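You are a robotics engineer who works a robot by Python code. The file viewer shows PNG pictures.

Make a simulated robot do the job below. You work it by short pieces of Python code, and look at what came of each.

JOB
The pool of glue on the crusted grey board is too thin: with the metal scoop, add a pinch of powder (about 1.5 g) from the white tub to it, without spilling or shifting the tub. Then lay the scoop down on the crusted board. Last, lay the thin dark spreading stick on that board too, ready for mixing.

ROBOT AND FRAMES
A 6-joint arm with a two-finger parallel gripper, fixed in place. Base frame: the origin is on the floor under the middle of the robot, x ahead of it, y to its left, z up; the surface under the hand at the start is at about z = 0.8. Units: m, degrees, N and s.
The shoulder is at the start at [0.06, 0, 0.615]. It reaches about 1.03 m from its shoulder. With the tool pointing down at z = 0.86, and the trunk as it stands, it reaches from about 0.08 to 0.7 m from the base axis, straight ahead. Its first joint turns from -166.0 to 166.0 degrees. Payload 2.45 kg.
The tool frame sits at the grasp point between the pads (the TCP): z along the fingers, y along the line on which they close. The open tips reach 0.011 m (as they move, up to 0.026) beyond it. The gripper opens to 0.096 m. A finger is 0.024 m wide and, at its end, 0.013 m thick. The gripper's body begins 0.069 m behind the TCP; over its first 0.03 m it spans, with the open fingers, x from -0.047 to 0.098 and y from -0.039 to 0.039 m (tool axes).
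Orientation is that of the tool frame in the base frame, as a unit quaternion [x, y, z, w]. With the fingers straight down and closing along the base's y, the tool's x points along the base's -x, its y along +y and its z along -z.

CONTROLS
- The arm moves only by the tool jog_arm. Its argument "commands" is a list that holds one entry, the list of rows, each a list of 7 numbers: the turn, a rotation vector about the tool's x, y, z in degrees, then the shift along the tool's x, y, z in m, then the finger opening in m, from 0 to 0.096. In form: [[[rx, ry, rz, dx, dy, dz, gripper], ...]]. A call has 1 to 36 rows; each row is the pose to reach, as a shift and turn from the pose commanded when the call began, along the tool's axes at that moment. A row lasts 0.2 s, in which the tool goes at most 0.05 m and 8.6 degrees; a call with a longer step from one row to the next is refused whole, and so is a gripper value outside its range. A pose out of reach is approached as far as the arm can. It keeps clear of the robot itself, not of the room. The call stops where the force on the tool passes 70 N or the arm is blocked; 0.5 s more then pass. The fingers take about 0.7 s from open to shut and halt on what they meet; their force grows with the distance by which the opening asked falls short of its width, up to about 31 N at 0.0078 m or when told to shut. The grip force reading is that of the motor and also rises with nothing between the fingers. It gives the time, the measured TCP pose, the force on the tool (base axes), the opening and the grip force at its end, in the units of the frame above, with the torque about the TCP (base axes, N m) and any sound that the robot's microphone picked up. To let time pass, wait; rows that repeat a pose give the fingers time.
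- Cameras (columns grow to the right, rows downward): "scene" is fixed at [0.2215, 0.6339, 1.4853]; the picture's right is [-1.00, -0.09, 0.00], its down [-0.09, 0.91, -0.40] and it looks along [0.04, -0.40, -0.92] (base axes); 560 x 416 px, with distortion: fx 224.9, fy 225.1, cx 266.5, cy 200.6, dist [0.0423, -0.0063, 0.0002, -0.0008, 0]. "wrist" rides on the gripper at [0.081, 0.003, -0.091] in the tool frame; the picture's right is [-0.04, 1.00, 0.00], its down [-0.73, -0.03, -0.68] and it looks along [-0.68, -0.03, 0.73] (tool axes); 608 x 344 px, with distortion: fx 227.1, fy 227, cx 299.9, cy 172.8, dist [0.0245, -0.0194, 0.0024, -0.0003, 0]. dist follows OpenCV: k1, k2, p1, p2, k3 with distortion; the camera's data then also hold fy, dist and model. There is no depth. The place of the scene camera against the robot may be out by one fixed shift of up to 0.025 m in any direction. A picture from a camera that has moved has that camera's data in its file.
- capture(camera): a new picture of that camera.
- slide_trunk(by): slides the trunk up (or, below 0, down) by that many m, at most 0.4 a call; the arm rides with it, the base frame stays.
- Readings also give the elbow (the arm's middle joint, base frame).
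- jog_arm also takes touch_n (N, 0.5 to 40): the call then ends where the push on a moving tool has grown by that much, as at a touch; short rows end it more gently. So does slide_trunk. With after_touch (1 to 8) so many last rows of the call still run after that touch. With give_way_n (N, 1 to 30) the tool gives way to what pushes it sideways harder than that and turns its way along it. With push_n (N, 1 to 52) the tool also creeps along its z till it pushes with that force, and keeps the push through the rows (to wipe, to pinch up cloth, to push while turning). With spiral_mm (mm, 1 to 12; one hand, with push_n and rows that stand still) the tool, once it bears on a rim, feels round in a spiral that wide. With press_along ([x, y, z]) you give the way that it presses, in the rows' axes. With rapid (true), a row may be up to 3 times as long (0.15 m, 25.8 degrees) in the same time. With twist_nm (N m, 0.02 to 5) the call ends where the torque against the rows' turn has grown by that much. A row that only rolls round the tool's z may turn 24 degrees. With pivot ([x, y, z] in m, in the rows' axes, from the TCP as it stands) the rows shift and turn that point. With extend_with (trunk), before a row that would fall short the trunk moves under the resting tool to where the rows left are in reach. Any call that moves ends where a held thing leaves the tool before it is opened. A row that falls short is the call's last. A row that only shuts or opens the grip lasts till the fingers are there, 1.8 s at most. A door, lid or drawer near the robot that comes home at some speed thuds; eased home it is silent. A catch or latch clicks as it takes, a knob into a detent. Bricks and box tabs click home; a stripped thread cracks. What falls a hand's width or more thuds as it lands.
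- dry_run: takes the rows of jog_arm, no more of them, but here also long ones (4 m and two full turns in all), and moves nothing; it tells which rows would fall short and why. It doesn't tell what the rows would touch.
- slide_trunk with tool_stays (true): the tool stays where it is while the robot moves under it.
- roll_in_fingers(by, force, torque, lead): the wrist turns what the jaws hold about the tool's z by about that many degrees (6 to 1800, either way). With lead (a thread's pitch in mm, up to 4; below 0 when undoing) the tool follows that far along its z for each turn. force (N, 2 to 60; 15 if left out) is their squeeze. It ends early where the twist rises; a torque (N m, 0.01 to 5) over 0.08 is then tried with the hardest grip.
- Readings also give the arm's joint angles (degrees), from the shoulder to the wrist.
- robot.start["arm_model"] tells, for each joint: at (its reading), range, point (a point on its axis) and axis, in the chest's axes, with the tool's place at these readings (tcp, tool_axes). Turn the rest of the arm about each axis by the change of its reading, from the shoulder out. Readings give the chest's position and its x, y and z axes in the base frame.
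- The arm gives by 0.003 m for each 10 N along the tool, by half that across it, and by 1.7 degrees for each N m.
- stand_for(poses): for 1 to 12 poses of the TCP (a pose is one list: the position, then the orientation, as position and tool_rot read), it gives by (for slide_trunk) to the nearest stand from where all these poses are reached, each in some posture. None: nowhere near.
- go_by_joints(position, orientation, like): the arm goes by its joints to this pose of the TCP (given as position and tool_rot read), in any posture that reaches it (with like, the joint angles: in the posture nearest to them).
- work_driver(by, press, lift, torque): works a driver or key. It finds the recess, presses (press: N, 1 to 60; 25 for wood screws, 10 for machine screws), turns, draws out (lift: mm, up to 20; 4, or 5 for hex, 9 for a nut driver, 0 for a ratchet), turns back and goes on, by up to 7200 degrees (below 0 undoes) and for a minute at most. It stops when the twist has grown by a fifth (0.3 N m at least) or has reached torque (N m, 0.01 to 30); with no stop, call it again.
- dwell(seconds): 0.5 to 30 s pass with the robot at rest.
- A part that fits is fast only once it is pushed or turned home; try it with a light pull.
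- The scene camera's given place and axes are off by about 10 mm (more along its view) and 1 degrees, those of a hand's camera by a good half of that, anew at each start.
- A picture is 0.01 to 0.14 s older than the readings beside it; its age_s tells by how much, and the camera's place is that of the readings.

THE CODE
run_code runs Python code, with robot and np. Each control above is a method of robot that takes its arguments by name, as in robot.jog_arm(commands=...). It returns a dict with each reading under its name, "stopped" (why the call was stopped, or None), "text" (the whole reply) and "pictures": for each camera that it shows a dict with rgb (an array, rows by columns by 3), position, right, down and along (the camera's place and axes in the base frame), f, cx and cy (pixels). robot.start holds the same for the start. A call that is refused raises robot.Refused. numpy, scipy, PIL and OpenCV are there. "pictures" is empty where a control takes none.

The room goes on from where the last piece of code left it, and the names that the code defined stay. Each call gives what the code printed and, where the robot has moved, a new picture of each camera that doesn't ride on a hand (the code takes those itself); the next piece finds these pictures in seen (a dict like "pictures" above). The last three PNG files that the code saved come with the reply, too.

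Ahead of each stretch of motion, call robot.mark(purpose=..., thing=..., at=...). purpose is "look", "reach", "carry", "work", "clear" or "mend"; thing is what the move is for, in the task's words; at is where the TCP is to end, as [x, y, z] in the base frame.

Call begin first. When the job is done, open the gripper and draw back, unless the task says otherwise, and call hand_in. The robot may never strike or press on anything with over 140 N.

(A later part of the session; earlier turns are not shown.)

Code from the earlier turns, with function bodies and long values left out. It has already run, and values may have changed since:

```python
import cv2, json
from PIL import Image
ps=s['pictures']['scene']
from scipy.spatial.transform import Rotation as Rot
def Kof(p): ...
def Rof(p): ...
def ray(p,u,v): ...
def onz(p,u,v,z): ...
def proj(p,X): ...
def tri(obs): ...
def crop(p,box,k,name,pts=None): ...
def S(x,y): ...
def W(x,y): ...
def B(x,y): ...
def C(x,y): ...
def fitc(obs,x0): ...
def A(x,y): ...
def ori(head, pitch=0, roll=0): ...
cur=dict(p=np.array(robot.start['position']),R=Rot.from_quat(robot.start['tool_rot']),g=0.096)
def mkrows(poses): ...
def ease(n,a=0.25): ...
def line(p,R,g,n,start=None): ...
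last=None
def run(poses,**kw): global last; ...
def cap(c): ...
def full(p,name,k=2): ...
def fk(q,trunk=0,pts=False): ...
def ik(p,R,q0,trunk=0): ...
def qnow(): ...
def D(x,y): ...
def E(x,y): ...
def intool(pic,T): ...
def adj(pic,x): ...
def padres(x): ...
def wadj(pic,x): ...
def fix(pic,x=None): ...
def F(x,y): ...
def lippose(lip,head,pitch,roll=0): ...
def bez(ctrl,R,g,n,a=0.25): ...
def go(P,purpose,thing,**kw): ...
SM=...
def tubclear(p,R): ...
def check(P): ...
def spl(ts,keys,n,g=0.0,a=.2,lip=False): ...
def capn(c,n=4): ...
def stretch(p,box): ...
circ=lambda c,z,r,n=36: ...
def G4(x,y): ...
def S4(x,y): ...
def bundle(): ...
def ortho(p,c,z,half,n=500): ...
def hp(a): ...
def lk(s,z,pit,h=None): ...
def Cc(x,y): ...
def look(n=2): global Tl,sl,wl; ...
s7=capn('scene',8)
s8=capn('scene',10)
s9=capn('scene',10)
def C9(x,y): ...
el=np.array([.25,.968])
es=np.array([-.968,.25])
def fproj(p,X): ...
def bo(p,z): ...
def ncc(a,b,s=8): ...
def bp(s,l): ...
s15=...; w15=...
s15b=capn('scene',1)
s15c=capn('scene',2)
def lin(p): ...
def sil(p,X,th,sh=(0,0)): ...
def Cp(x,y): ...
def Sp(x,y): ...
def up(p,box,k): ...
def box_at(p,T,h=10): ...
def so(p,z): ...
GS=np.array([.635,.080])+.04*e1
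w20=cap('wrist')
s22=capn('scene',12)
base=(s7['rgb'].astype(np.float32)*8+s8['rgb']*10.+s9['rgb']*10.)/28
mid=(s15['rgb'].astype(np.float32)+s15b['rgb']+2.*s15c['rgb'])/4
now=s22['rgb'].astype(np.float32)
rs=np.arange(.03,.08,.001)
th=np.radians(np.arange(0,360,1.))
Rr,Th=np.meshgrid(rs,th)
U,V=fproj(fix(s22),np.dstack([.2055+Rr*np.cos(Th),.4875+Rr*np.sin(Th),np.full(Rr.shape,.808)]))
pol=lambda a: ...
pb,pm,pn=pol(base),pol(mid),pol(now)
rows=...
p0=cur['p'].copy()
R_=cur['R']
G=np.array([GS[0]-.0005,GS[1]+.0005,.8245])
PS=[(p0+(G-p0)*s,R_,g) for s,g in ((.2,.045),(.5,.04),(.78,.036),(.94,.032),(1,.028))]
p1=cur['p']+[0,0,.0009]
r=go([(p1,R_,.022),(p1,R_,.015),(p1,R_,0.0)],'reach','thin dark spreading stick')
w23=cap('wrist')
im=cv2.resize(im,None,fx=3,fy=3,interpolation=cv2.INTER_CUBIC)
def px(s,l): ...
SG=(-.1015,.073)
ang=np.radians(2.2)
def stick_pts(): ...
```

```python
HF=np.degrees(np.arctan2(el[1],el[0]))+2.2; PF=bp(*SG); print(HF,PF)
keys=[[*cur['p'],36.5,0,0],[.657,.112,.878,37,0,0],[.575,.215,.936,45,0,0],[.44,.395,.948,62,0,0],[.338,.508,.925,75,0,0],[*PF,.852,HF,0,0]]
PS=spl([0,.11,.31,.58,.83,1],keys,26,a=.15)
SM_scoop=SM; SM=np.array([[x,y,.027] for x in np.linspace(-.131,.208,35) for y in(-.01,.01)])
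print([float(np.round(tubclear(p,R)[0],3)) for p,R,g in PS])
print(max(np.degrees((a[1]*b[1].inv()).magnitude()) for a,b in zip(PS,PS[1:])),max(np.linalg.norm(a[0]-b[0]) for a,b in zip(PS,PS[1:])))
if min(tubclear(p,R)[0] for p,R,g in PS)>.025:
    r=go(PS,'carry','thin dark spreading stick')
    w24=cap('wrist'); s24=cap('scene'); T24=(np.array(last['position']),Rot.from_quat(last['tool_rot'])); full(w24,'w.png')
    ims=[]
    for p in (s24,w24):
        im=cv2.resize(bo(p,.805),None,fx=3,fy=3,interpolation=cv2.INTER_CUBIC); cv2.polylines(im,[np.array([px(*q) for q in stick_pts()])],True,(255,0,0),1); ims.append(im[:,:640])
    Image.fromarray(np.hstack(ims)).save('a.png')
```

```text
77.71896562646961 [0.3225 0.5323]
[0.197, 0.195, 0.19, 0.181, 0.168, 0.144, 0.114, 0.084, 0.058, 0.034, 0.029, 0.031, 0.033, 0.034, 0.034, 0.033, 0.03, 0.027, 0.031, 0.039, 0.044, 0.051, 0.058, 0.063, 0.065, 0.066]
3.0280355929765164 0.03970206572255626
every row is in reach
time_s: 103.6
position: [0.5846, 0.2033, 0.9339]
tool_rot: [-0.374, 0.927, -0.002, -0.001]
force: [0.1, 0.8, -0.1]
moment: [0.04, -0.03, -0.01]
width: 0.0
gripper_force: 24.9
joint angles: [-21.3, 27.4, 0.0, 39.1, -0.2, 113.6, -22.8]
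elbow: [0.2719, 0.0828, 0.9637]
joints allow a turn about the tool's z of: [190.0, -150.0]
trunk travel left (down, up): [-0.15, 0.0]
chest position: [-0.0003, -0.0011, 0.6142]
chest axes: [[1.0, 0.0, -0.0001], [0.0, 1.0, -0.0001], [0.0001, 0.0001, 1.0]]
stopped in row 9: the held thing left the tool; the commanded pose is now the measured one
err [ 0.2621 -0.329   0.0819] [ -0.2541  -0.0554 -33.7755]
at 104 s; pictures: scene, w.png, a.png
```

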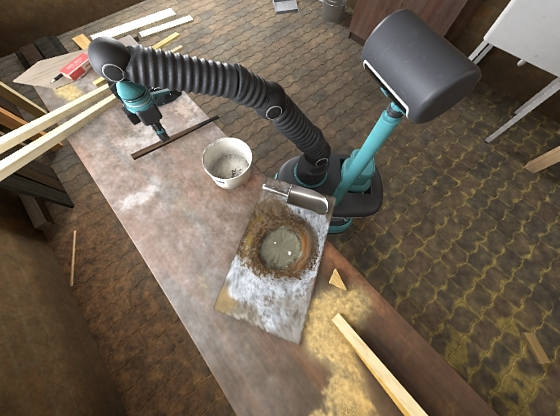

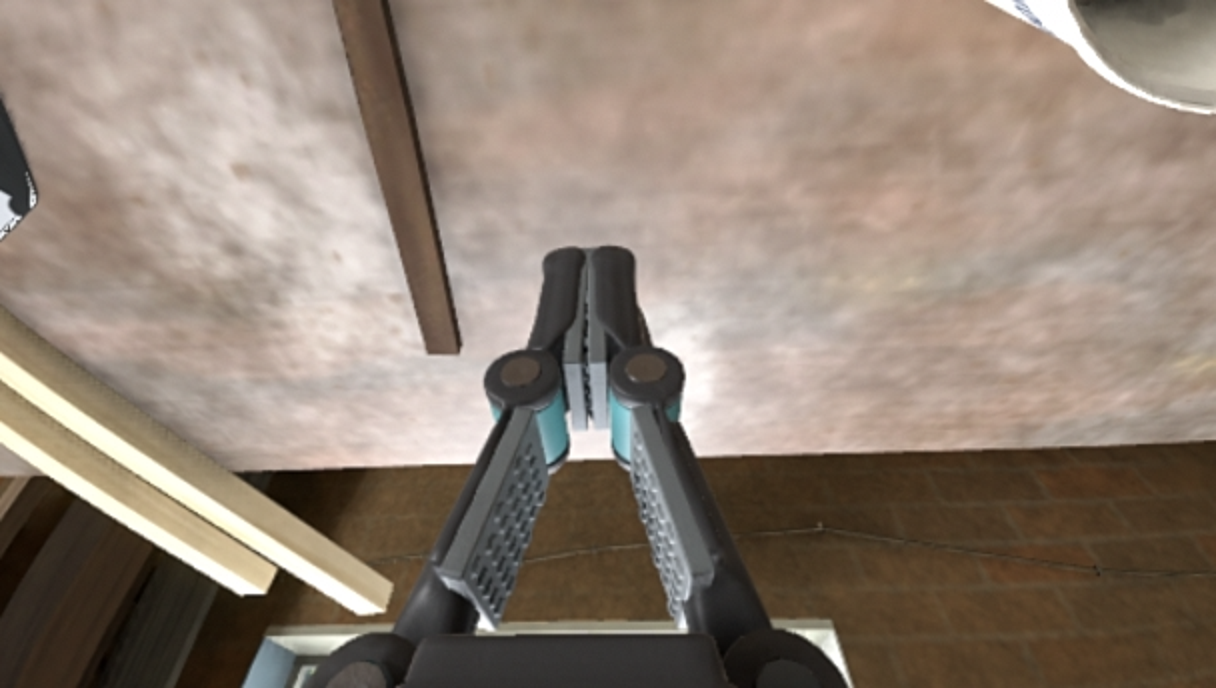

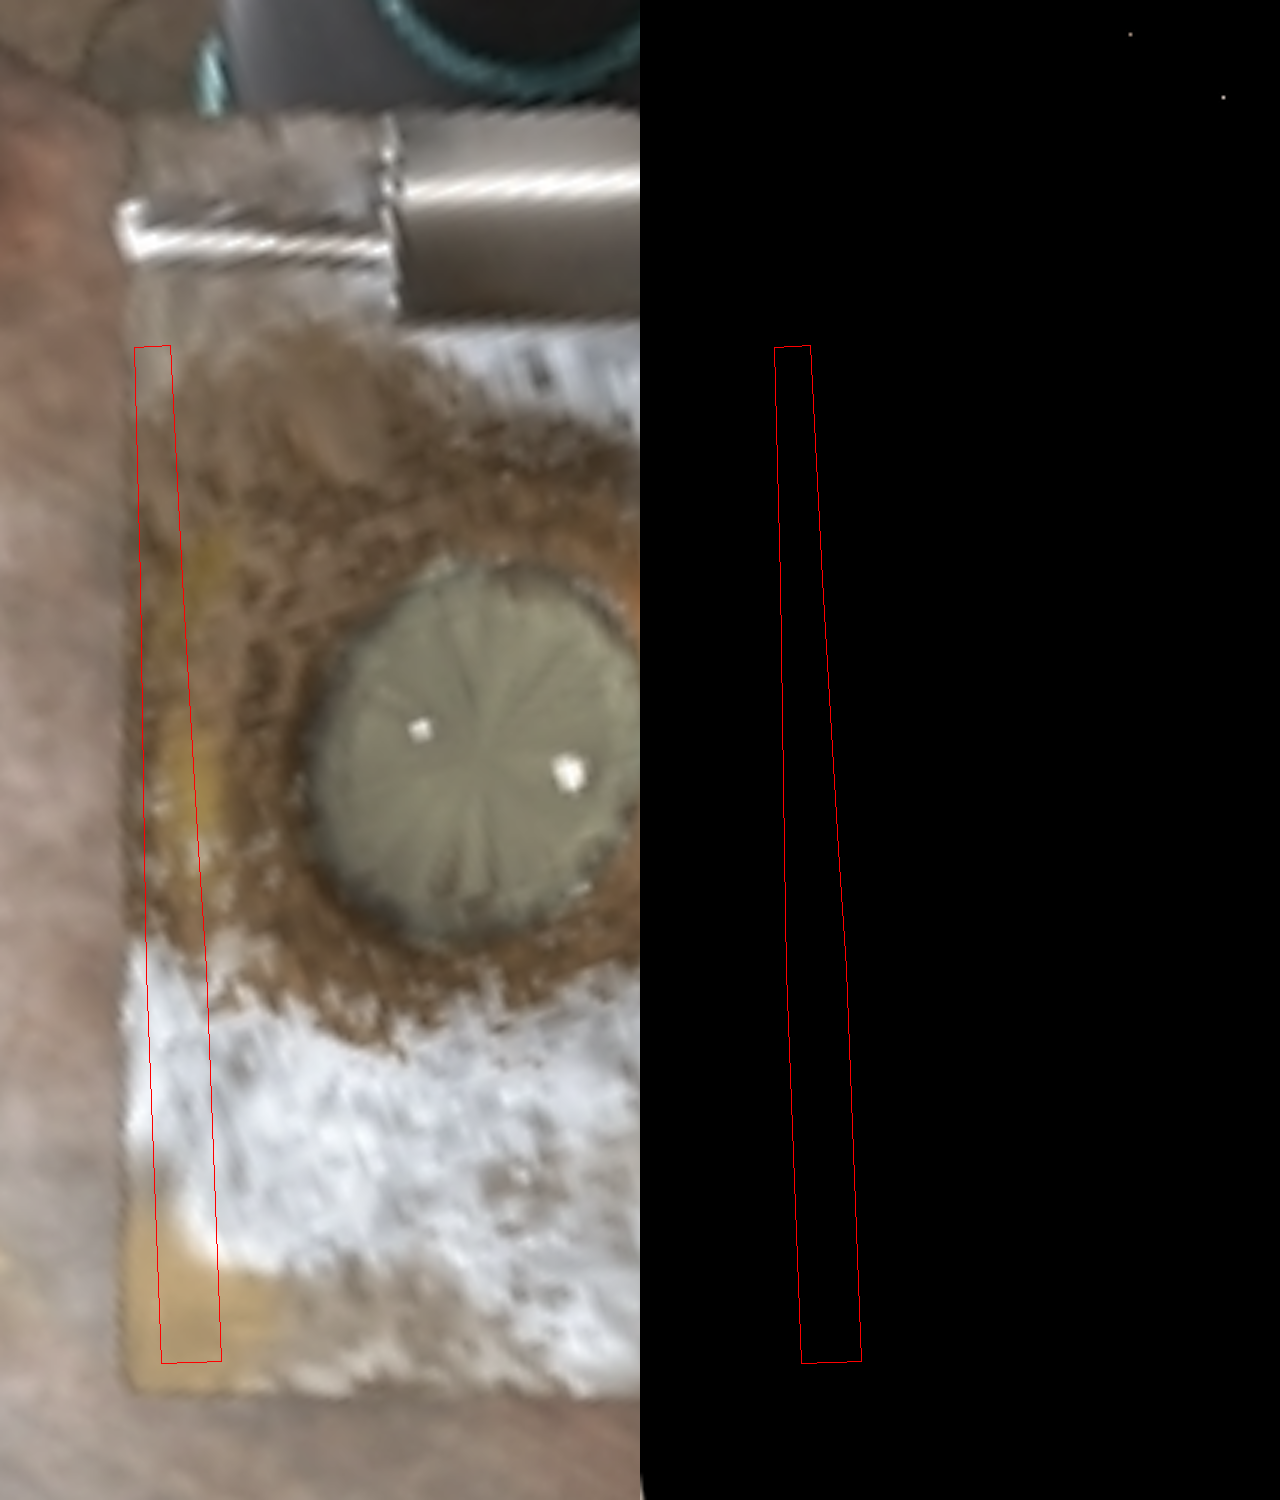

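```python
w24=capn('wrist',3); s24=capn('scene',3); f=fix(w24)
Pe=(onz(f,*W(427,353),.805)+onz(f,*W(459,353),.805))/2
Pm=(onz(f,*W(333,2),.805)+onz(f,*W(381,2),.805))/2
Pn=onz(fix(s24),218.3,117,.802)
print(Pe,Pm,Pn,np.degrees(np.arctan2(*(Pe-Pm)[1::-1])),np.degrees(np.arctan2(*(Pe-Pn)[1::-1])),np.linalg.norm(Pe-Pn))
HS=np.degrees(np.arctan2(*(Pe-Pm)[1::-1])); e1=np.array([np.cos(np.radians(HS)),np.sin(np.radians(HS))]); CS=Pe[:2]-.17*e1
def so(p,z):
    e2=np.array([-e1[1],e1[0]])
    A_,B_=np.meshgrid(np.arange(-.19,.19,.00025),np.arange(-.025,.025,.00025)); Q=CS+A_[...,None]*e1+B_[...,None]*e2
    U,V=fproj(fix(p),np.dstack([Q,np.full(A_.shape,z)])); im=cv2.remap(p['rgb'],U,V,cv2.INTER_CUBIC); im[100,::8]=(255,0,0); im[::4,760]=(255,0,0); im[0]=255; return im
Image.fromarray(np.vstack([so(p,.805) for p in (s24,w24)])).save('a.png')
crop(w23,(240,110,350,190),11,'b.png')
```

```text
[0.7424 0.2133 0.805 ] [0.6036 0.1034 0.805 ] [0.4742 0.0089 0.802 ] 38.38403326882346 37.32056901861926 0.3372791996216407
at 104 s; pictures: a.png, b.png
```

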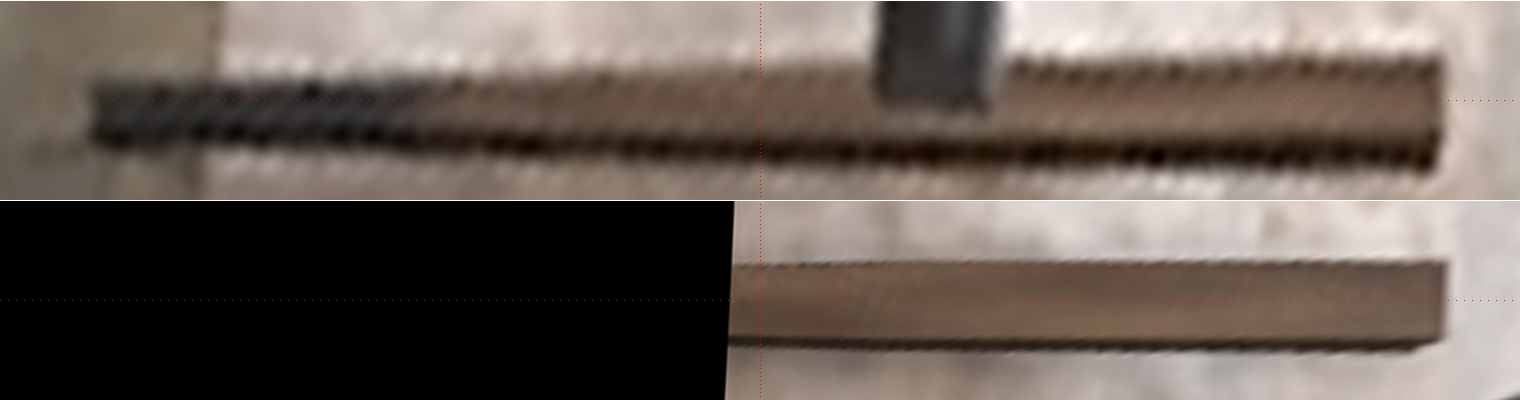

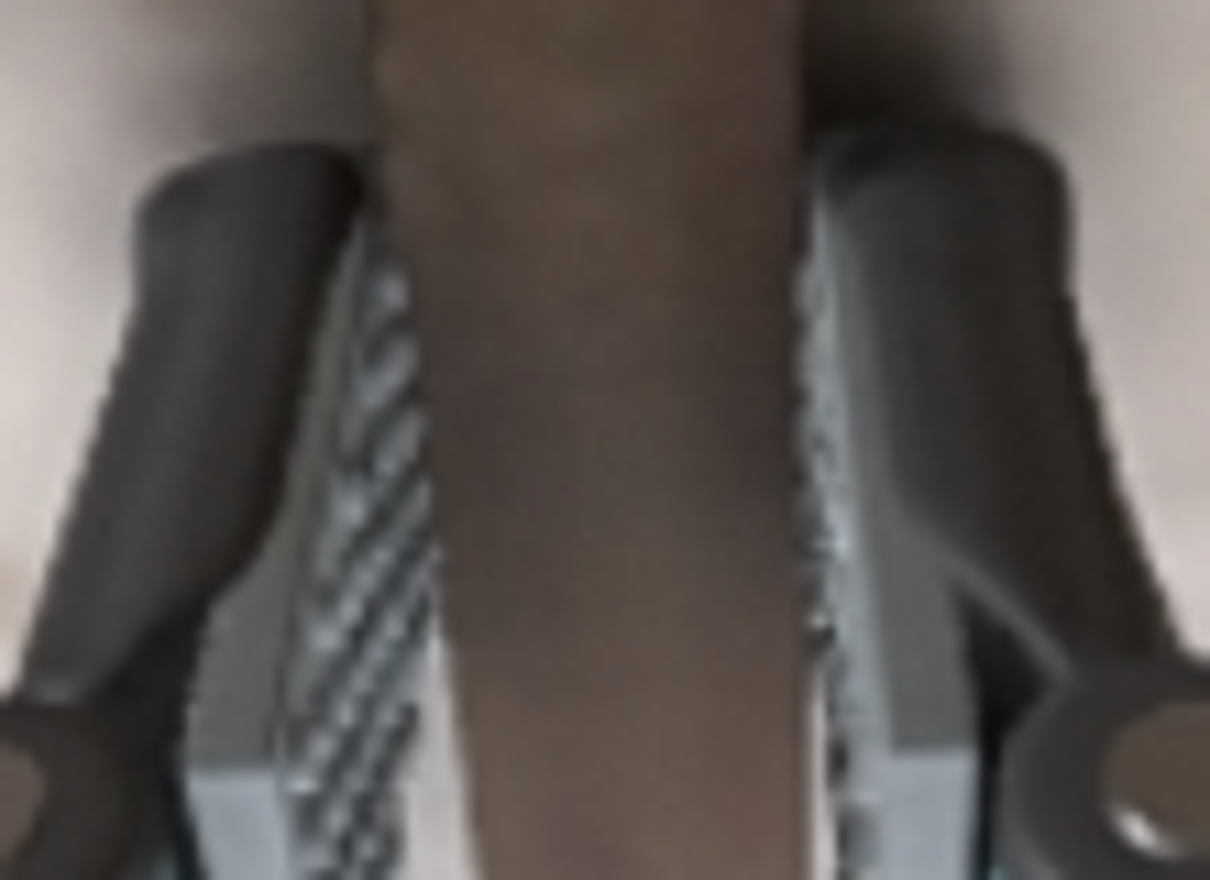

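```python
cur['g']=0.0
GS=CS+.033*e1; R_=ori(HS)
PS=bez([[*GS,.905],[*GS,.875],[*GS,.836]],R_,.034,10)
PS=[(p,R,min(.034,.012*(i+1))) for i,(p,R,g) in enumerate(PS)]
r=go(PS,'mend','thin dark spreading stick')
w25=cap('wrist'); full(w25,'a.png')
if r and not r['stopped']:
    r=go([(np.array([*GS,z]),R_,g) for z,g in ((.831,.031),(.827,.028),(.825,.028),(.8238,.028),(.8238,.028),(.8238,.028))],'mend','thin dark spreading stick',touch_n=14)
w26=cap('wrist'); full(w26,'w.png')
```

```text
every row is in reach
time_s: 106.0
position: [0.6357, 0.1277, 0.8366]
tool_rot: [-0.329, 0.944, 0.0, 0.0]
force: [0.2, -0.6, 0.1]
moment: [-0.04, -0.01, 0.0]
width: 0.0339
gripper_force: 0.1
joint angles: [-12.6, 24.9, 0.0, 58.7, 0.1, 96.3, -26.0]
elbow: [0.2691, 0.0461, 0.9738]
joints allow a turn about the tool's z of: [190.0, -140.0]
trunk travel left (down, up): [-0.15, 0.0]
chest position: [-0.0003, -0.001, 0.6142]
chest axes: [[1.0, 0.0, -0.0001], [0.0, 1.0, -0.0001], [0.0001, 0.0001, 1.0]]
err [ 0.0007 -0.0006  0.0006] [ 0.     -0.      0.0446]
every row is in reach
time_s: 107.3
position: [0.6345, 0.1287, 0.8269]
tool_rot: [-0.329, 0.944, 0.0, 0.0]
force: [2.0, 0.7, 6.9]
mean force: [1.8, 0.56, 6.4]
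moment: [-0.02, 0.07, -0.02]
width: 0.0278
gripper_force: 0.2
joint angles: [-12.6, 24.6, 0.0, 60.8, 0.1, 94.5, -25.9]
elbow: [0.2643, 0.0465, 0.9779]
joints allow a turn about the tool's z of: [190.0, -140.0]
trunk travel left (down, up): [-0.15, 0.0]
chest position: [-0.0005, -0.0011, 0.6143]
chest axes: [[1.0, 0.0, 0.0001], [0.0, 1.0, -0.0001], [-0.0001, 0.0001, 1.0]]
err [-0.0005  0.0004  0.0031] [0.     0.     0.0446]
at 107 s; pictures: scene, a.png, w.png
```

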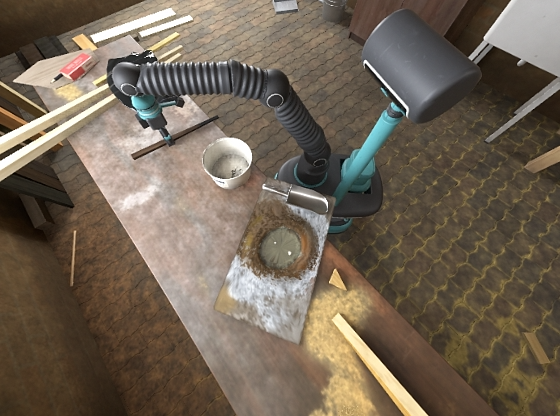

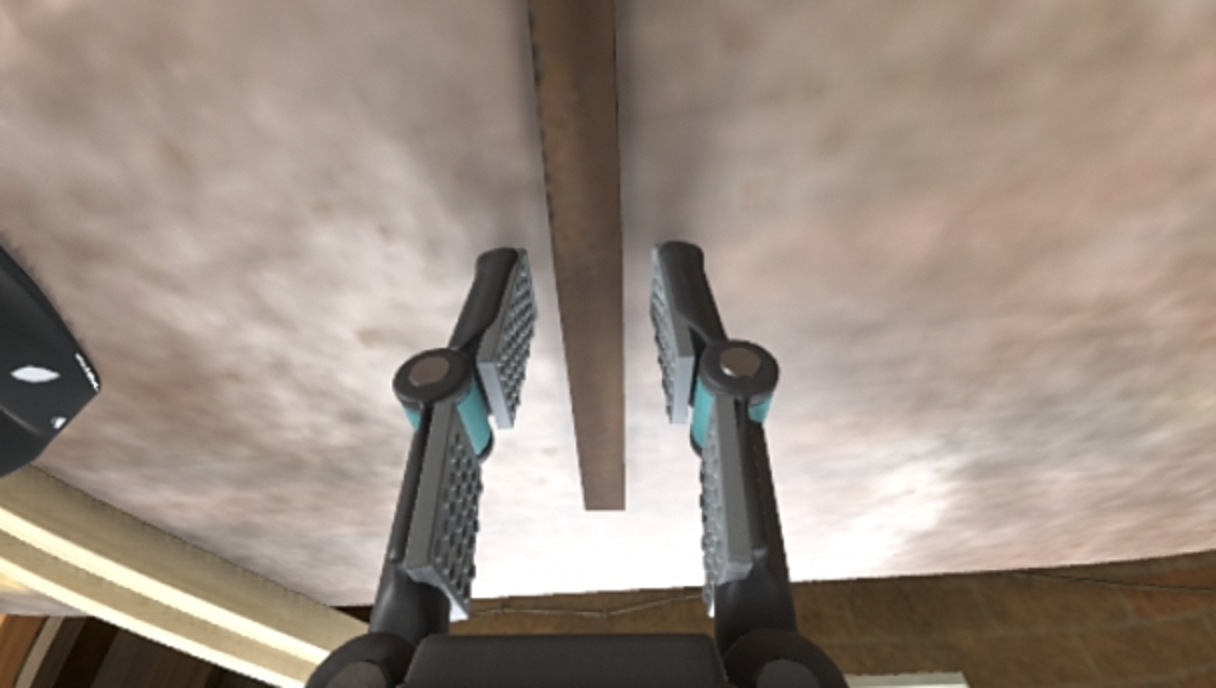

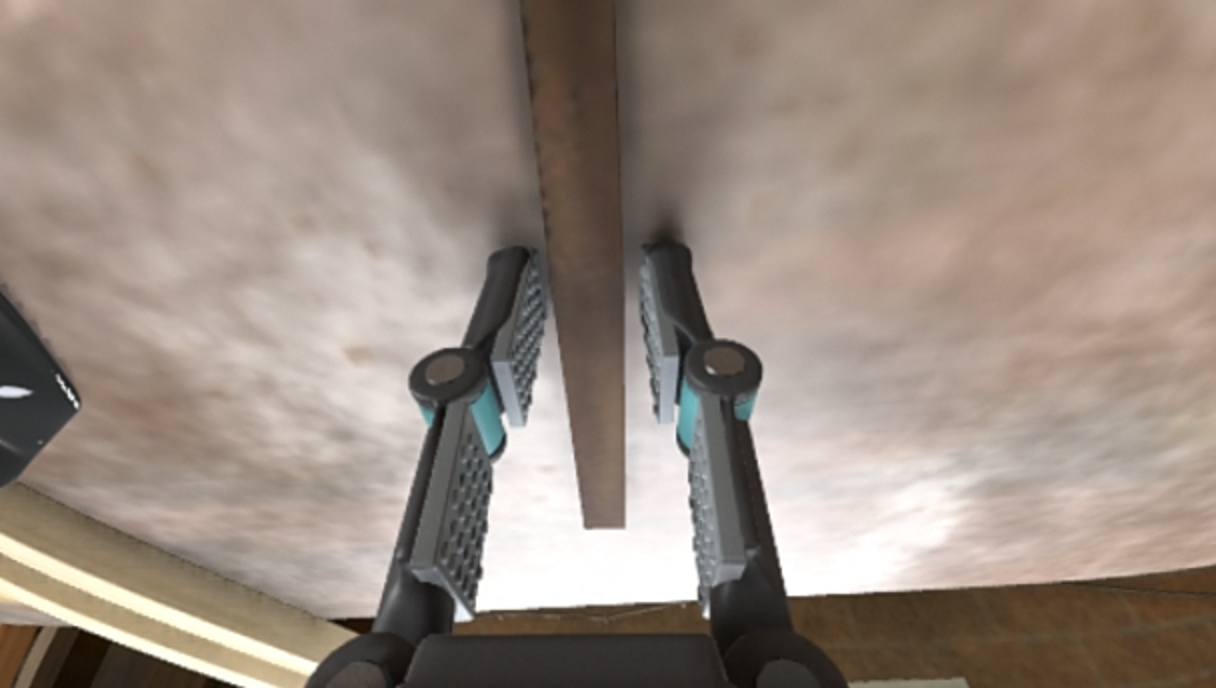

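```python
p1=cur['p']+[0,0,.001]+R_.apply([0,-.001,0])
r=go([(p1,R_,.023),(p1,R_,.0168),(p1,R_,.0168)],'mend','thin dark spreading stick')
w27=cap('wrist')
r=go([(p1+[0,0,dz],R_,.0168) for dz in (.003,.009,.016,.021)],'mend','thin dark spreading stick')
w28=cap('wrist'); s28=cap('scene'); w28b=cap('wrist')
box=(230,0,360,290)
Image.fromarray(np.hstack([up(p,box,3) for p in (w27,w28,w28b)])).save('a.png')
```

```text
every row is in reach
time_s: 108.4
position: [0.6343, 0.1282, 0.8271]
tool_rot: [-0.329, 0.944, 0.0, 0.0]
force: [-2.0, -0.5, 4.5]
mean force: [-1.88, -0.02, 4.64]
moment: [0.02, 0.03, 0.02]
width: 0.0202
gripper_force: 9.1
joint angles: [-12.5, 24.6, 0.0, 60.7, 0.1, 94.5, -26.0]
elbow: [0.2646, 0.0463, 0.9755]
joints allow a turn about the tool's z of: [190.0, -140.0]
trunk travel left (down, up): [-0.15, 0.0]
chest position: [-0.0005, -0.0011, 0.6142]
chest axes: [[1.0, 0.0, 0.0002], [0.0, 1.0, -0.0001], [-0.0002, 0.0001, 1.0]]
err [-0.0014  0.0007  0.0023] [0.     0.     0.0446]
every row is in reach
time_s: 109.5
position: [0.6355, 0.1277, 0.8452]
tool_rot: [-0.329, 0.944, 0.0, 0.0]
force: [0.9, -0.5, -0.8]
moment: [0.03, 0.0, 0.0]
width: 0.0202
gripper_force: 9.3
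joint angles: [-12.5, 25.4, 0.0, 56.6, 0.1, 97.9, -26.0]
elbow: [0.2695, 0.0467, 0.976]
joints allow a turn about the tool's z of: [190.0, -140.0]
trunk travel left (down, up): [-0.15, 0.0]
chest position: [-0.0003, -0.001, 0.6142]
chest axes: [[1.0, -0.0001, -0.0001], [0.0001, 1.0, -0.0001], [0.0001, 0.0001, 1.0]]
err [-0.0002  0.0002 -0.0006] [0.     0.     0.0446]
at 110 s; pictures: scene, a.png
```

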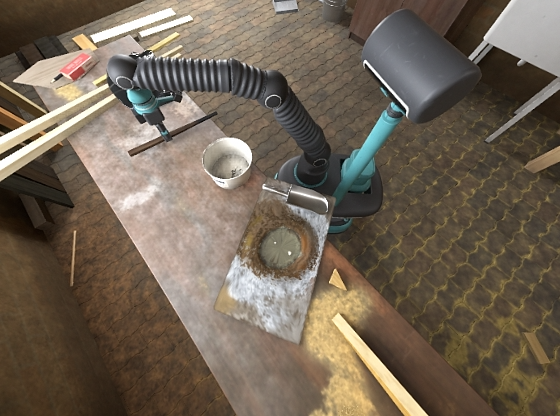

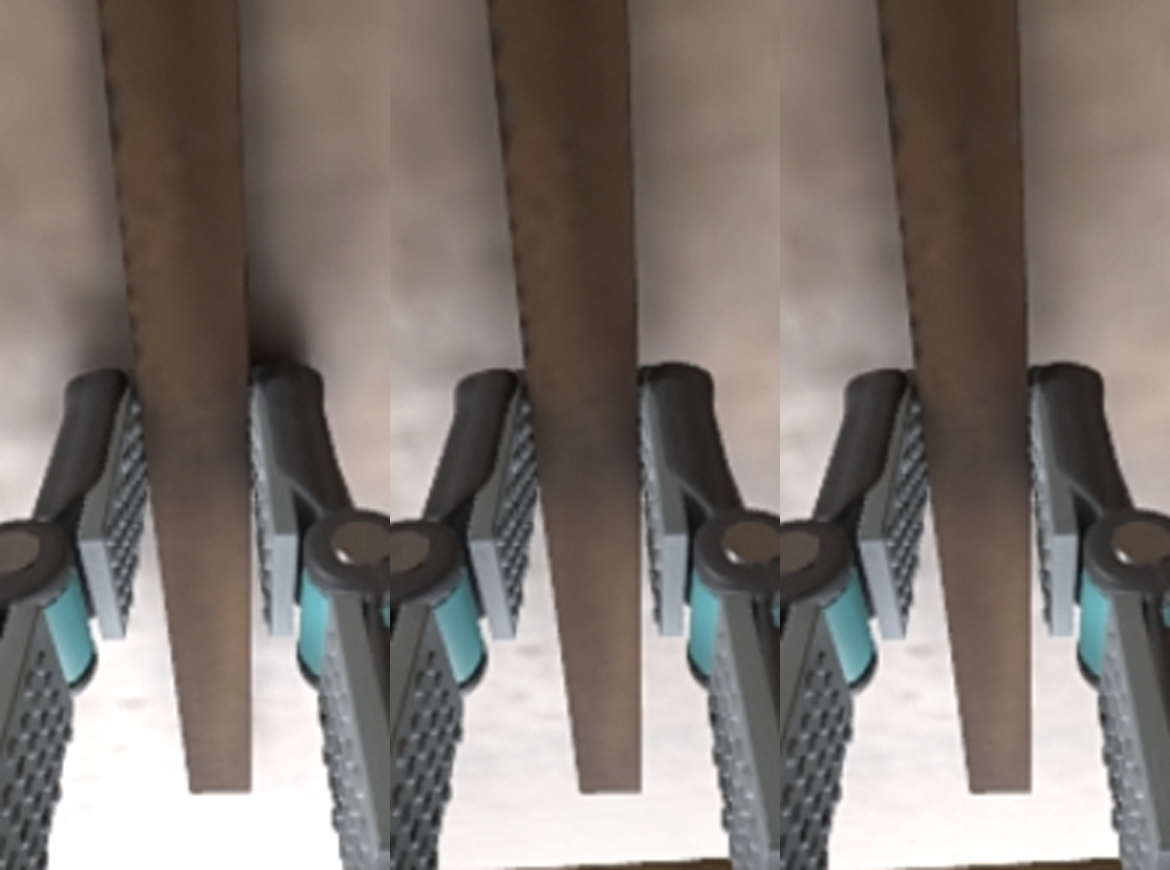

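```python
SG=(-.1015,.070); PF=bp(*SG); g_=.0168
keys=[[*cur['p'],HS,0,0],[.598,.285,.852,64,0,0],[.515,.425,.853,88,0,0],[.425,.512,.853,98,0,0],[.368,.543,.853,93,0,0],[*PF,.846,HF,0,0]]
PS=spl([0,.26,.52,.73,.86,1],keys,27,g=g_,a=.22)
SM=np.array([[x,y,.023] for x in np.linspace(-.137,.203,35) for y in(-.008,.008)])
print([float(np.round(tubclear(p,R)[0],3)) for p,R,g in PS])
hb=np.array([*bp(-.104,-.160),.83]); print('handle gap',min(np.linalg.norm(p+R.apply(SM)-hb,axis=1).min() for p,R,g in PS)-.011)
print(max(np.degrees((a[1]*b[1].inv()).magnitude()) for a,b in zip(PS,PS[1:])),max(np.linalg.norm(a[0]-b[0]) for a,b in zip(PS,PS[1:])))
def stick_pts():
    out=((-.202,.006),(-.123,.007),(-.033,.009),(0,.01),(.137,.01))
    pts=[(a,h) for a,h in out]+[(a,-h) for a,h in out[::-1]]
    return [(SG[0]+a*np.sin(ang)+h*np.cos(ang),SG[1]+a*np.cos(ang)-h*np.sin(ang)) for a,h in pts]
if min(tubclear(p,R)[0] for p,R,g in PS)>.018:
    r=go(PS,'carry','thin dark spreading stick')
    w29=cap('wrist'); s29=cap('scene'); T29=(np.array(last['position']),Rot.from_quat(last['tool_rot'])); full(w29,'w.png')
    ims=[]
    for p in (s29,w29):
        im=cv2.resize(bo(p,.805),None,fx=3,fy=3,interpolation=cv2.INTER_CUBIC); cv2.polylines(im,[np.array([px(*q) for q in stick_pts()])],True,(255,0,0),1); ims.append(im[:,:640])
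    Image.fromarray(np.hstack(ims)).save('a.png')
```

```text
[0.162, 0.157, 0.15, 0.141, 0.129, 0.116, 0.103, 0.092, 0.082, 0.073, 0.064, 0.055, 0.048, 0.04, 0.032, 0.026, 0.022, 0.02, 0.019, 0.023, 0.031, 0.033, 0.041, 0.051, 0.06, 0.066, 0.069]
handle gap 0.01681868673386731
4.702676225772539 0.02968197137173558
every row is in reach
time_s: 115.3
position: [0.3218, 0.5304, 0.8466]
tool_rot: [-0.627, 0.779, 0.001, 0.002]
force: [0.4, 0.1, -0.7]
moment: [-0.01, 0.01, 0.0]
width: 0.0202
gripper_force: 8.4
joint angles: [-63.6, 25.7, 0.0, 56.0, 0.0, 98.1, -14.1]
elbow: [0.1604, 0.1949, 0.975]
joints allow a turn about the tool's z of: [180.0, -150.0]
trunk travel left (down, up): [-0.15, 0.0]
chest position: [-0.0004, -0.0009, 0.6142]
chest axes: [[1.0, 0.0, 0.0], [0.0, 1.0, -0.0003], [0.0, 0.0003, 1.0]]
err [0.     0.001  0.0006] [ 0.233  -0.1066 -0.0593]
at 115 s; pictures: scene, w.png, a.png
```

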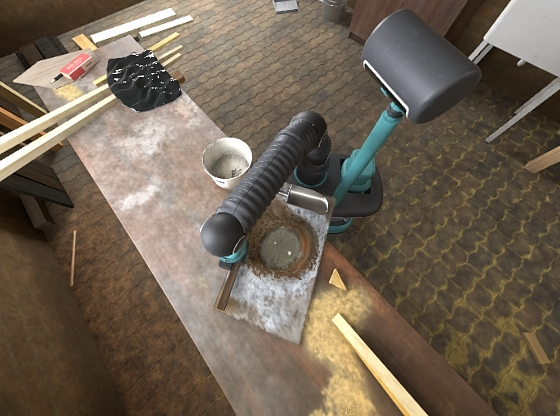

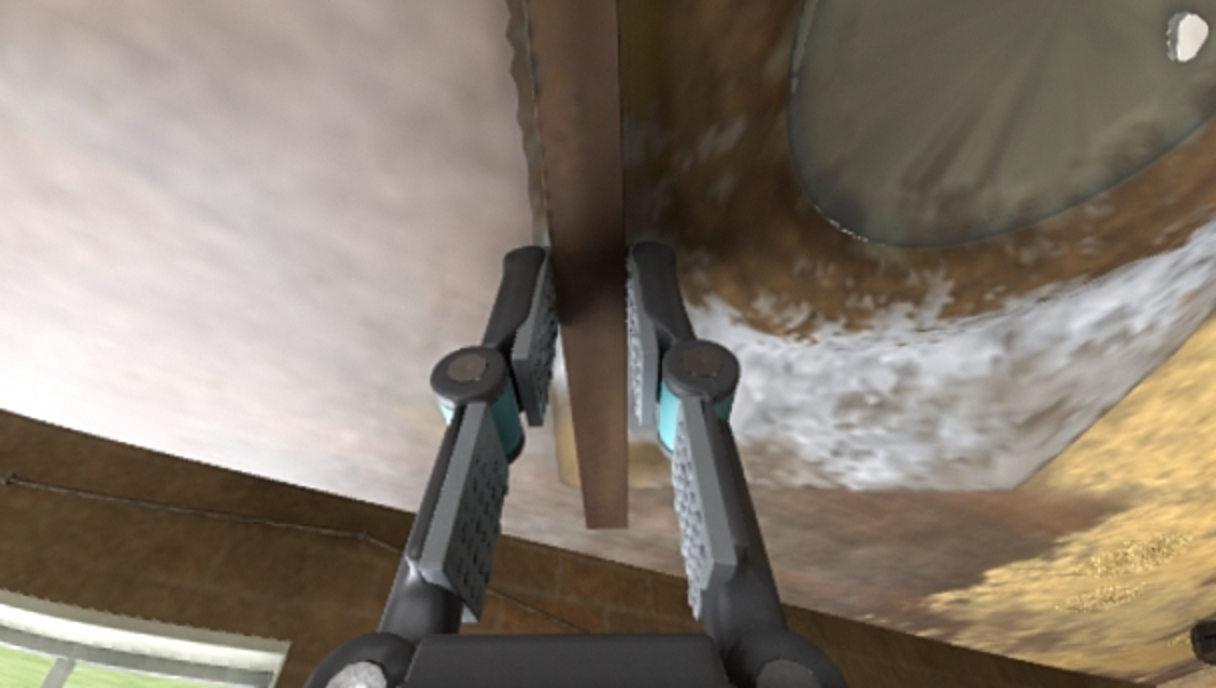

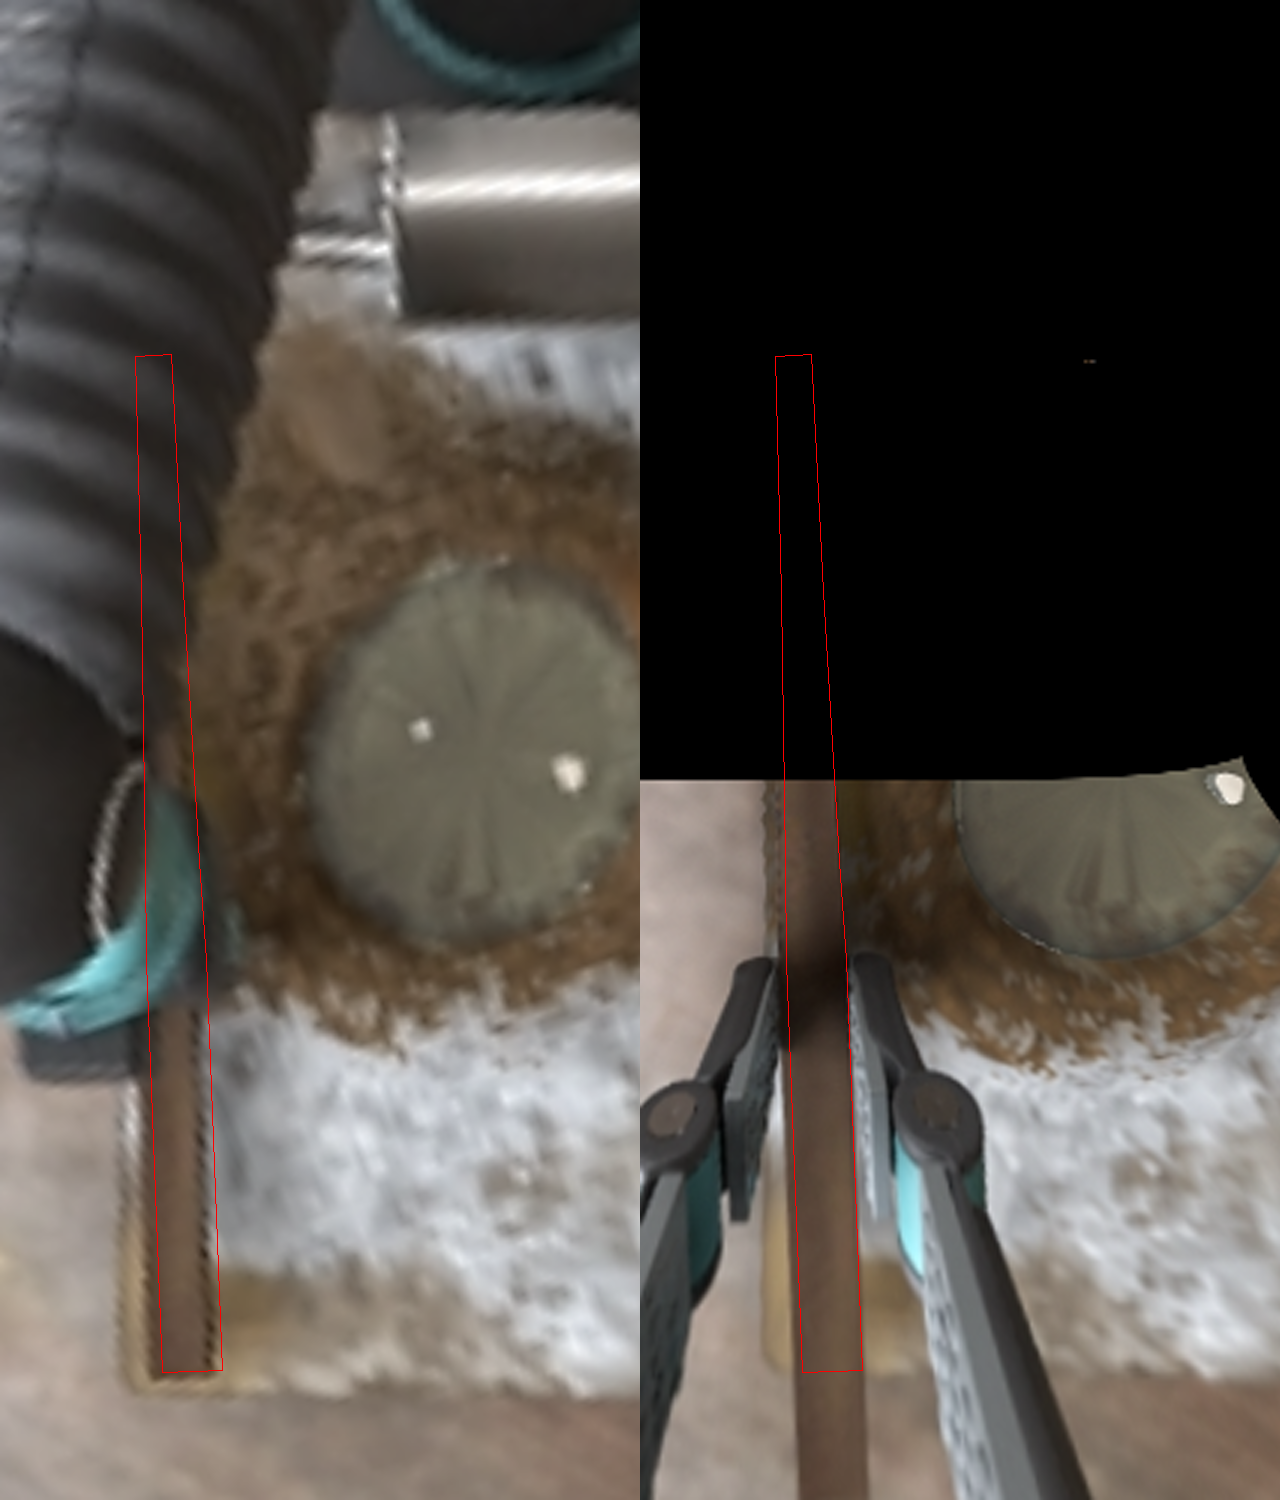

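```python
p0=cur['p'].copy(); R_=cur['R']; sh=np.r_[-.002*el,0]
PS=[(p0+sh*min(1,dz/.008)+[0,0,-dz],R_,g_) for dz in (.003,.007,.010,.012,.0135,.015,.0165)]
r=go(PS,'carry','thin dark spreading stick',touch_n=2.5)
w30=cap('wrist'); full(w30,'w.png')
```

```text
every row is in reach
time_s: 116.7
position: [0.322, 0.528, 0.8373]
tool_rot: [-0.627, 0.779, 0.001, 0.002]
force: [0.6, 0.0, 0.5]
moment: [0.01, 0.01, -0.03]
width: 0.0202
gripper_force: 8.7
joint angles: [-63.6, 24.9, 0.0, 58.5, 0.1, 96.4, -14.1]
elbow: [0.1542, 0.1897, 0.9784]
joints allow a turn about the tool's z of: [180.0, -150.0]
trunk travel left (down, up): [-0.15, 0.0]
chest position: [-0.0004, -0.0009, 0.6142]
chest axes: [[1.0, 0.0, -0.0001], [0.0, 1.0, -0.0003], [0.0001, 0.0003, 1.0]]
stopped in row 4: the force on the tool changed by as much as was asked; the commanded pose now lies on the row's line, as far along as the tool got
err [0.0007 0.0006 0.0078] [ 0.233  -0.1066 -0.0593]
at 117 s; pictures: scene, w.png
```

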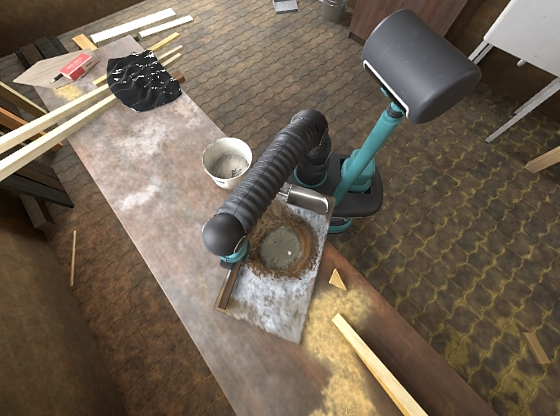

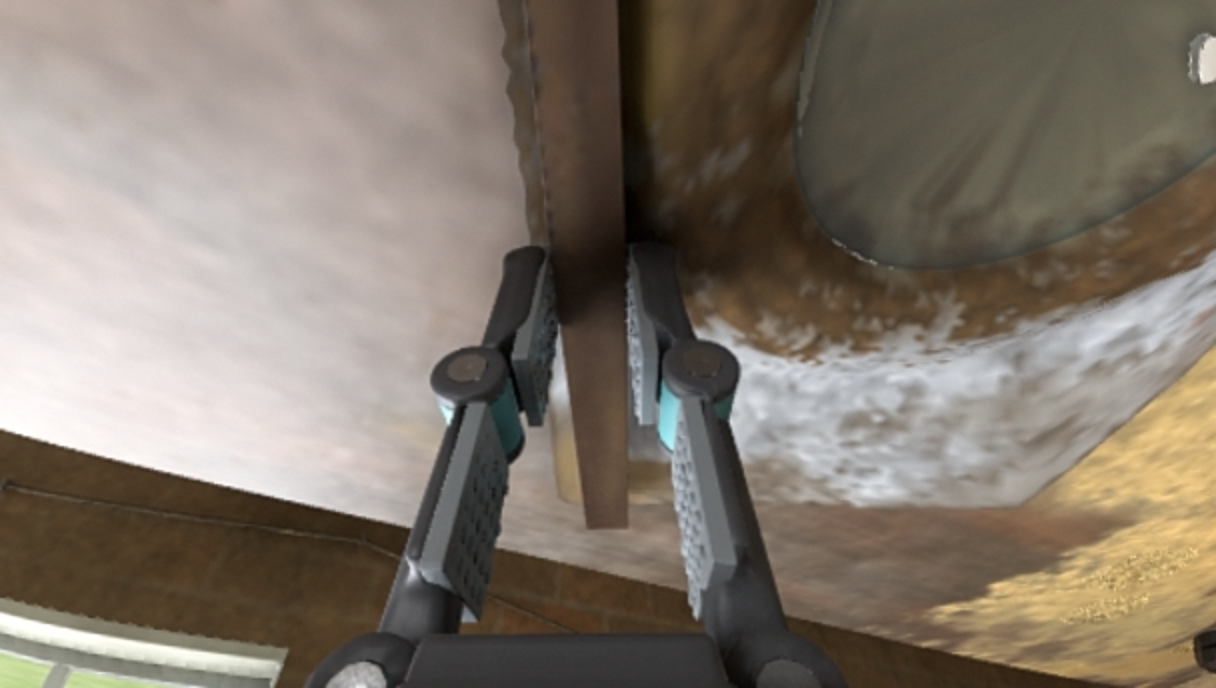

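```python
cur.update(p=np.array([PS[-1][0][0],PS[-1][0][1],last['position'][2]-.0003]),R=R_,g=g_)
w30=capn('wrist',5)
zs=np.arange(.795,.825,.0005); outs=[]
for pa,pb in ((s22,w30),(s22,w20),(w20,w30),(w15,w29)):
    V=np.array([ncc(bo(pa,z),bo(pb,z),4) for z in zs]); Z=zs[V.argmax(0)]; m=V.max(0)>.55
    c=cv2.applyColorMap(((Z-.795)/.03*255).astype(np.uint8),cv2.COLORMAP_JET)[...,::-1]*m[...,None]
    c=cv2.resize(c.astype(np.uint8),None,fx=3,fy=3); cv2.polylines(c,[np.array([px(*q) for q in stick_pts()])],True,(255,255,255),1); cv2.rectangle(c,px(-.0915,.056),px(-.0785,.08),(255,255,255),1); outs.append(c[560:1160,100:480])
Image.fromarray(np.hstack(outs)).save('b.png')
d=dict(w30); d['rgb']=(255*(w30['rgb']/255.)**.55).astype(np.uint8); crop(d,(230,0,480,210),5,'a.png')
```

```text
at 117 s; pictures: b.png, a.png
```

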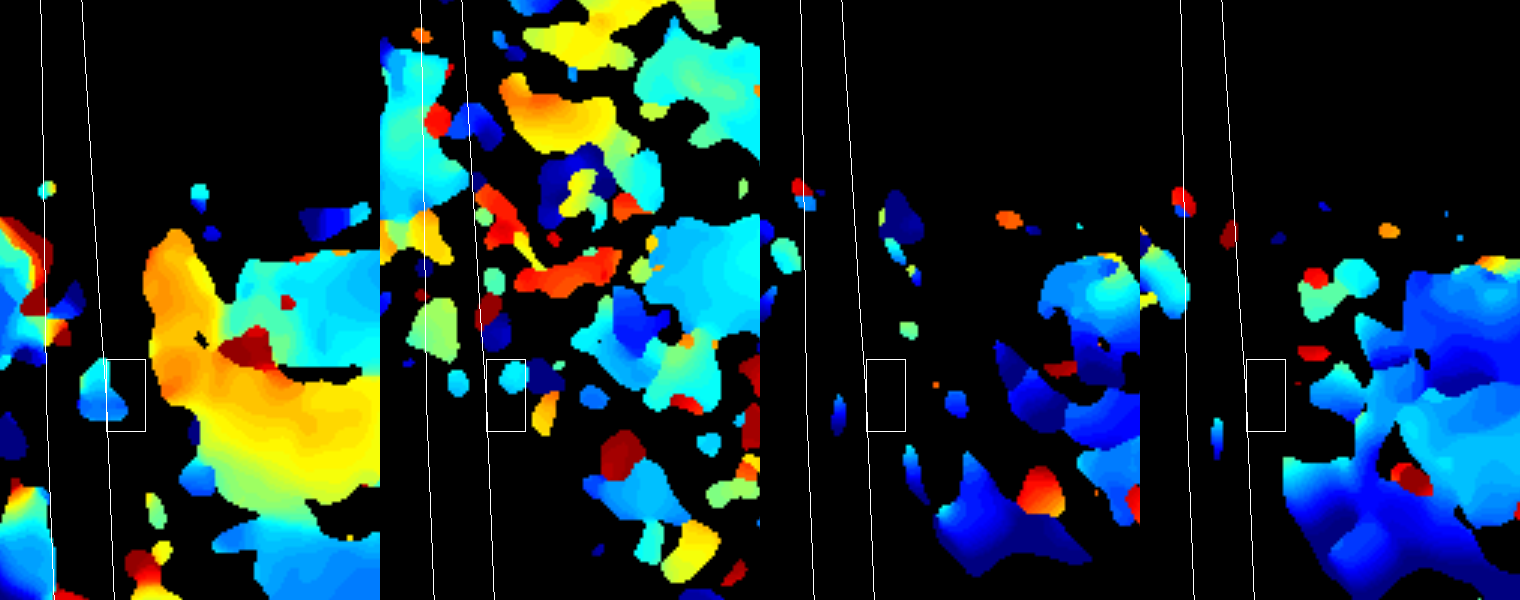

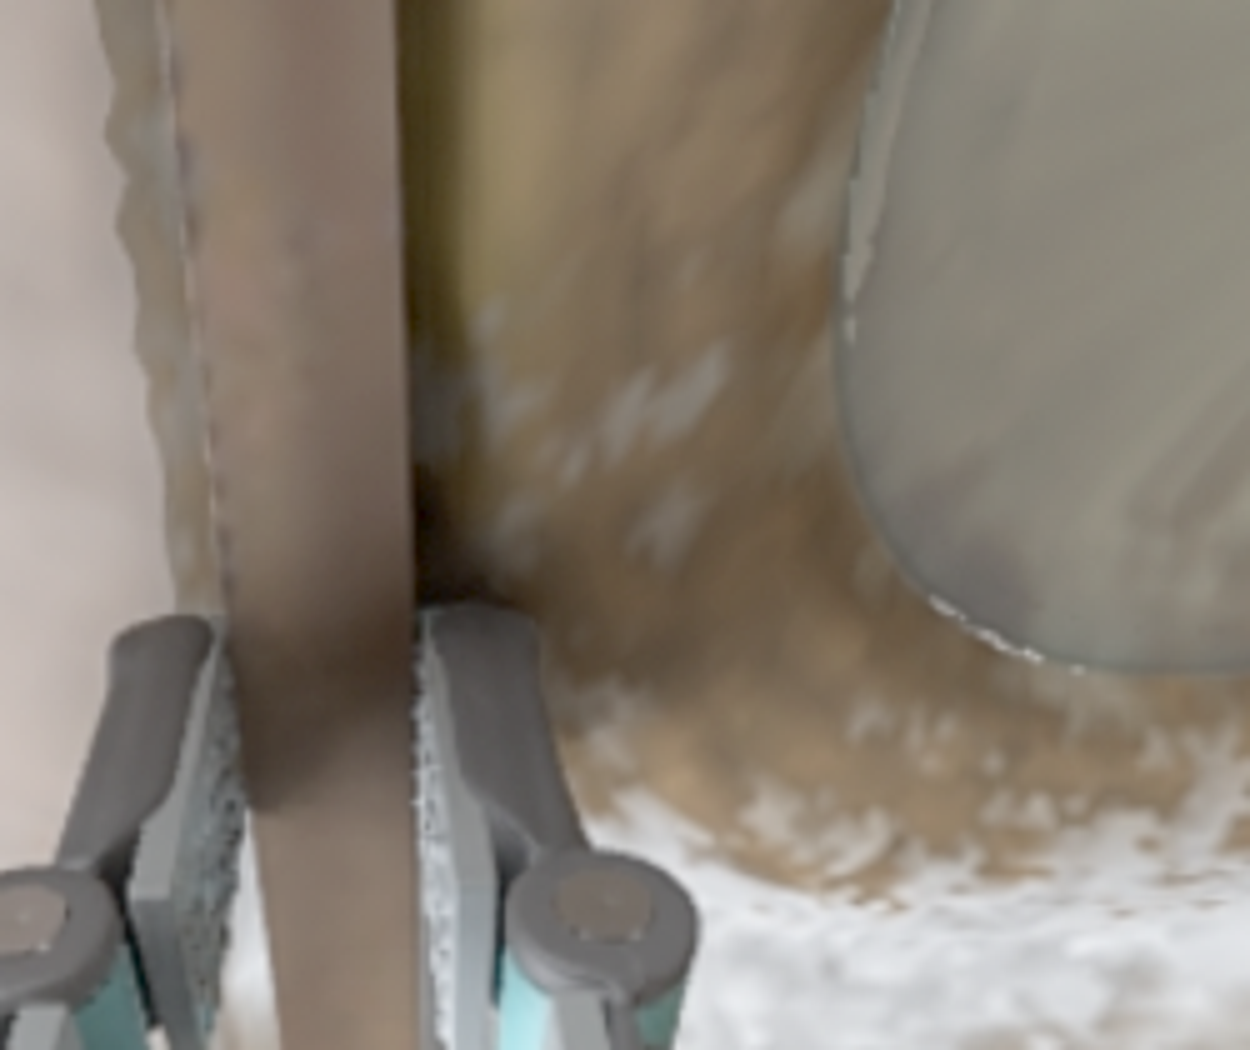

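```python
p0=cur['p'].copy(); out=np.r_[-es,0]; R2=ori(HF-.6)
PS=[(p0+out*.002+[0,0,-.0005],R2,g_),(p0+out*.0022+[0,0,-.002],R2,g_)]
r=go(PS,'carry','thin dark spreading stick')
p0=cur['p'].copy()
PS=[(p0,R2,.022),(p0+[0,0,.001],R2,.026),(p0+[0,0,.002],R2,.028),(p0+[0,0,.006],R2,.032),(p0+[0,0,.016],R2,.04),(p0+[0,0,.032],R2,.05)]
pe=np.array([.46,.36,.94])
st=dict(cur); cur.update(p=PS[-1][0],R=R2,g=.05)
PS+=bez([p0+[0,-.005,.10],pe],ori(62),.09,9,a=.3); cur.update(st)
print(max(np.linalg.norm(a[0]-b[0]) for a,b in zip(PS,PS[1:])))
r=go(PS,'clear','thin dark spreading stick')
s31=capn('scene',4); w31=cap('wrist'); full(w31,'w.png')
im=cv2.resize(bo(s31,.808),None,fx=3,fy=3,interpolation=cv2.INTER_CUBIC); Image.fromarray(im).save('a.png')
```

```text
every row is in reach
time_s: 117.3
position: [0.3222, 0.5274, 0.8368]
tool_rot: [-0.624, 0.781, 0.001, 0.001]
force: [1.9, -0.1, 2.4]
moment: [0.02, 0.0, 0.02]
width: 0.0202
gripper_force: 9.1
joint angles: [-63.4, 24.9, 0.0, 58.6, 0.1, 96.3, -13.8]
elbow: [0.1542, 0.1916, 0.9758]
joints allow a turn about the tool's z of: [180.0, -150.0]
trunk travel left (down, up): [-0.15, 0.0]
chest position: [-0.0004, -0.001, 0.6143]
chest axes: [[1.0, 0.0, -0.0001], [0.0, 1.0, -0.0003], [0.0001, 0.0003, 1.0]]
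err [-0.0012  0.0005  0.0018] [ 0.1611 -0.0182  0.129 ]
0.03703114167735783
every row is in reach
time_s: 120.9
position: [0.4609, 0.3619, 0.9417]
tool_rot: [-0.516, 0.857, 0.002, 0.001]
force: [0.0, 0.1, -0.2]
moment: [0.01, 0.06, 0.05]
width: 0.0903
gripper_force: 0.0
joint angles: [-42.0, 22.7, 0.0, 45.3, 0.1, 111.8, -20.0]
elbow: [0.2055, 0.1344, 0.9864]
joints allow a turn about the tool's z of: [190.0, -150.0]
trunk travel left (down, up): [-0.15, 0.0]
chest position: [-0.0004, -0.001, 0.6142]
chest axes: [[1.0, 0.0, -0.0001], [0.0, 1.0, -0.0002], [0.0001, 0.0002, 1.0]]
err [0.0009 0.0019 0.0017] [0.2554 0.0198 0.1043]
at 121 s; pictures: scene, w.png, a.png
```

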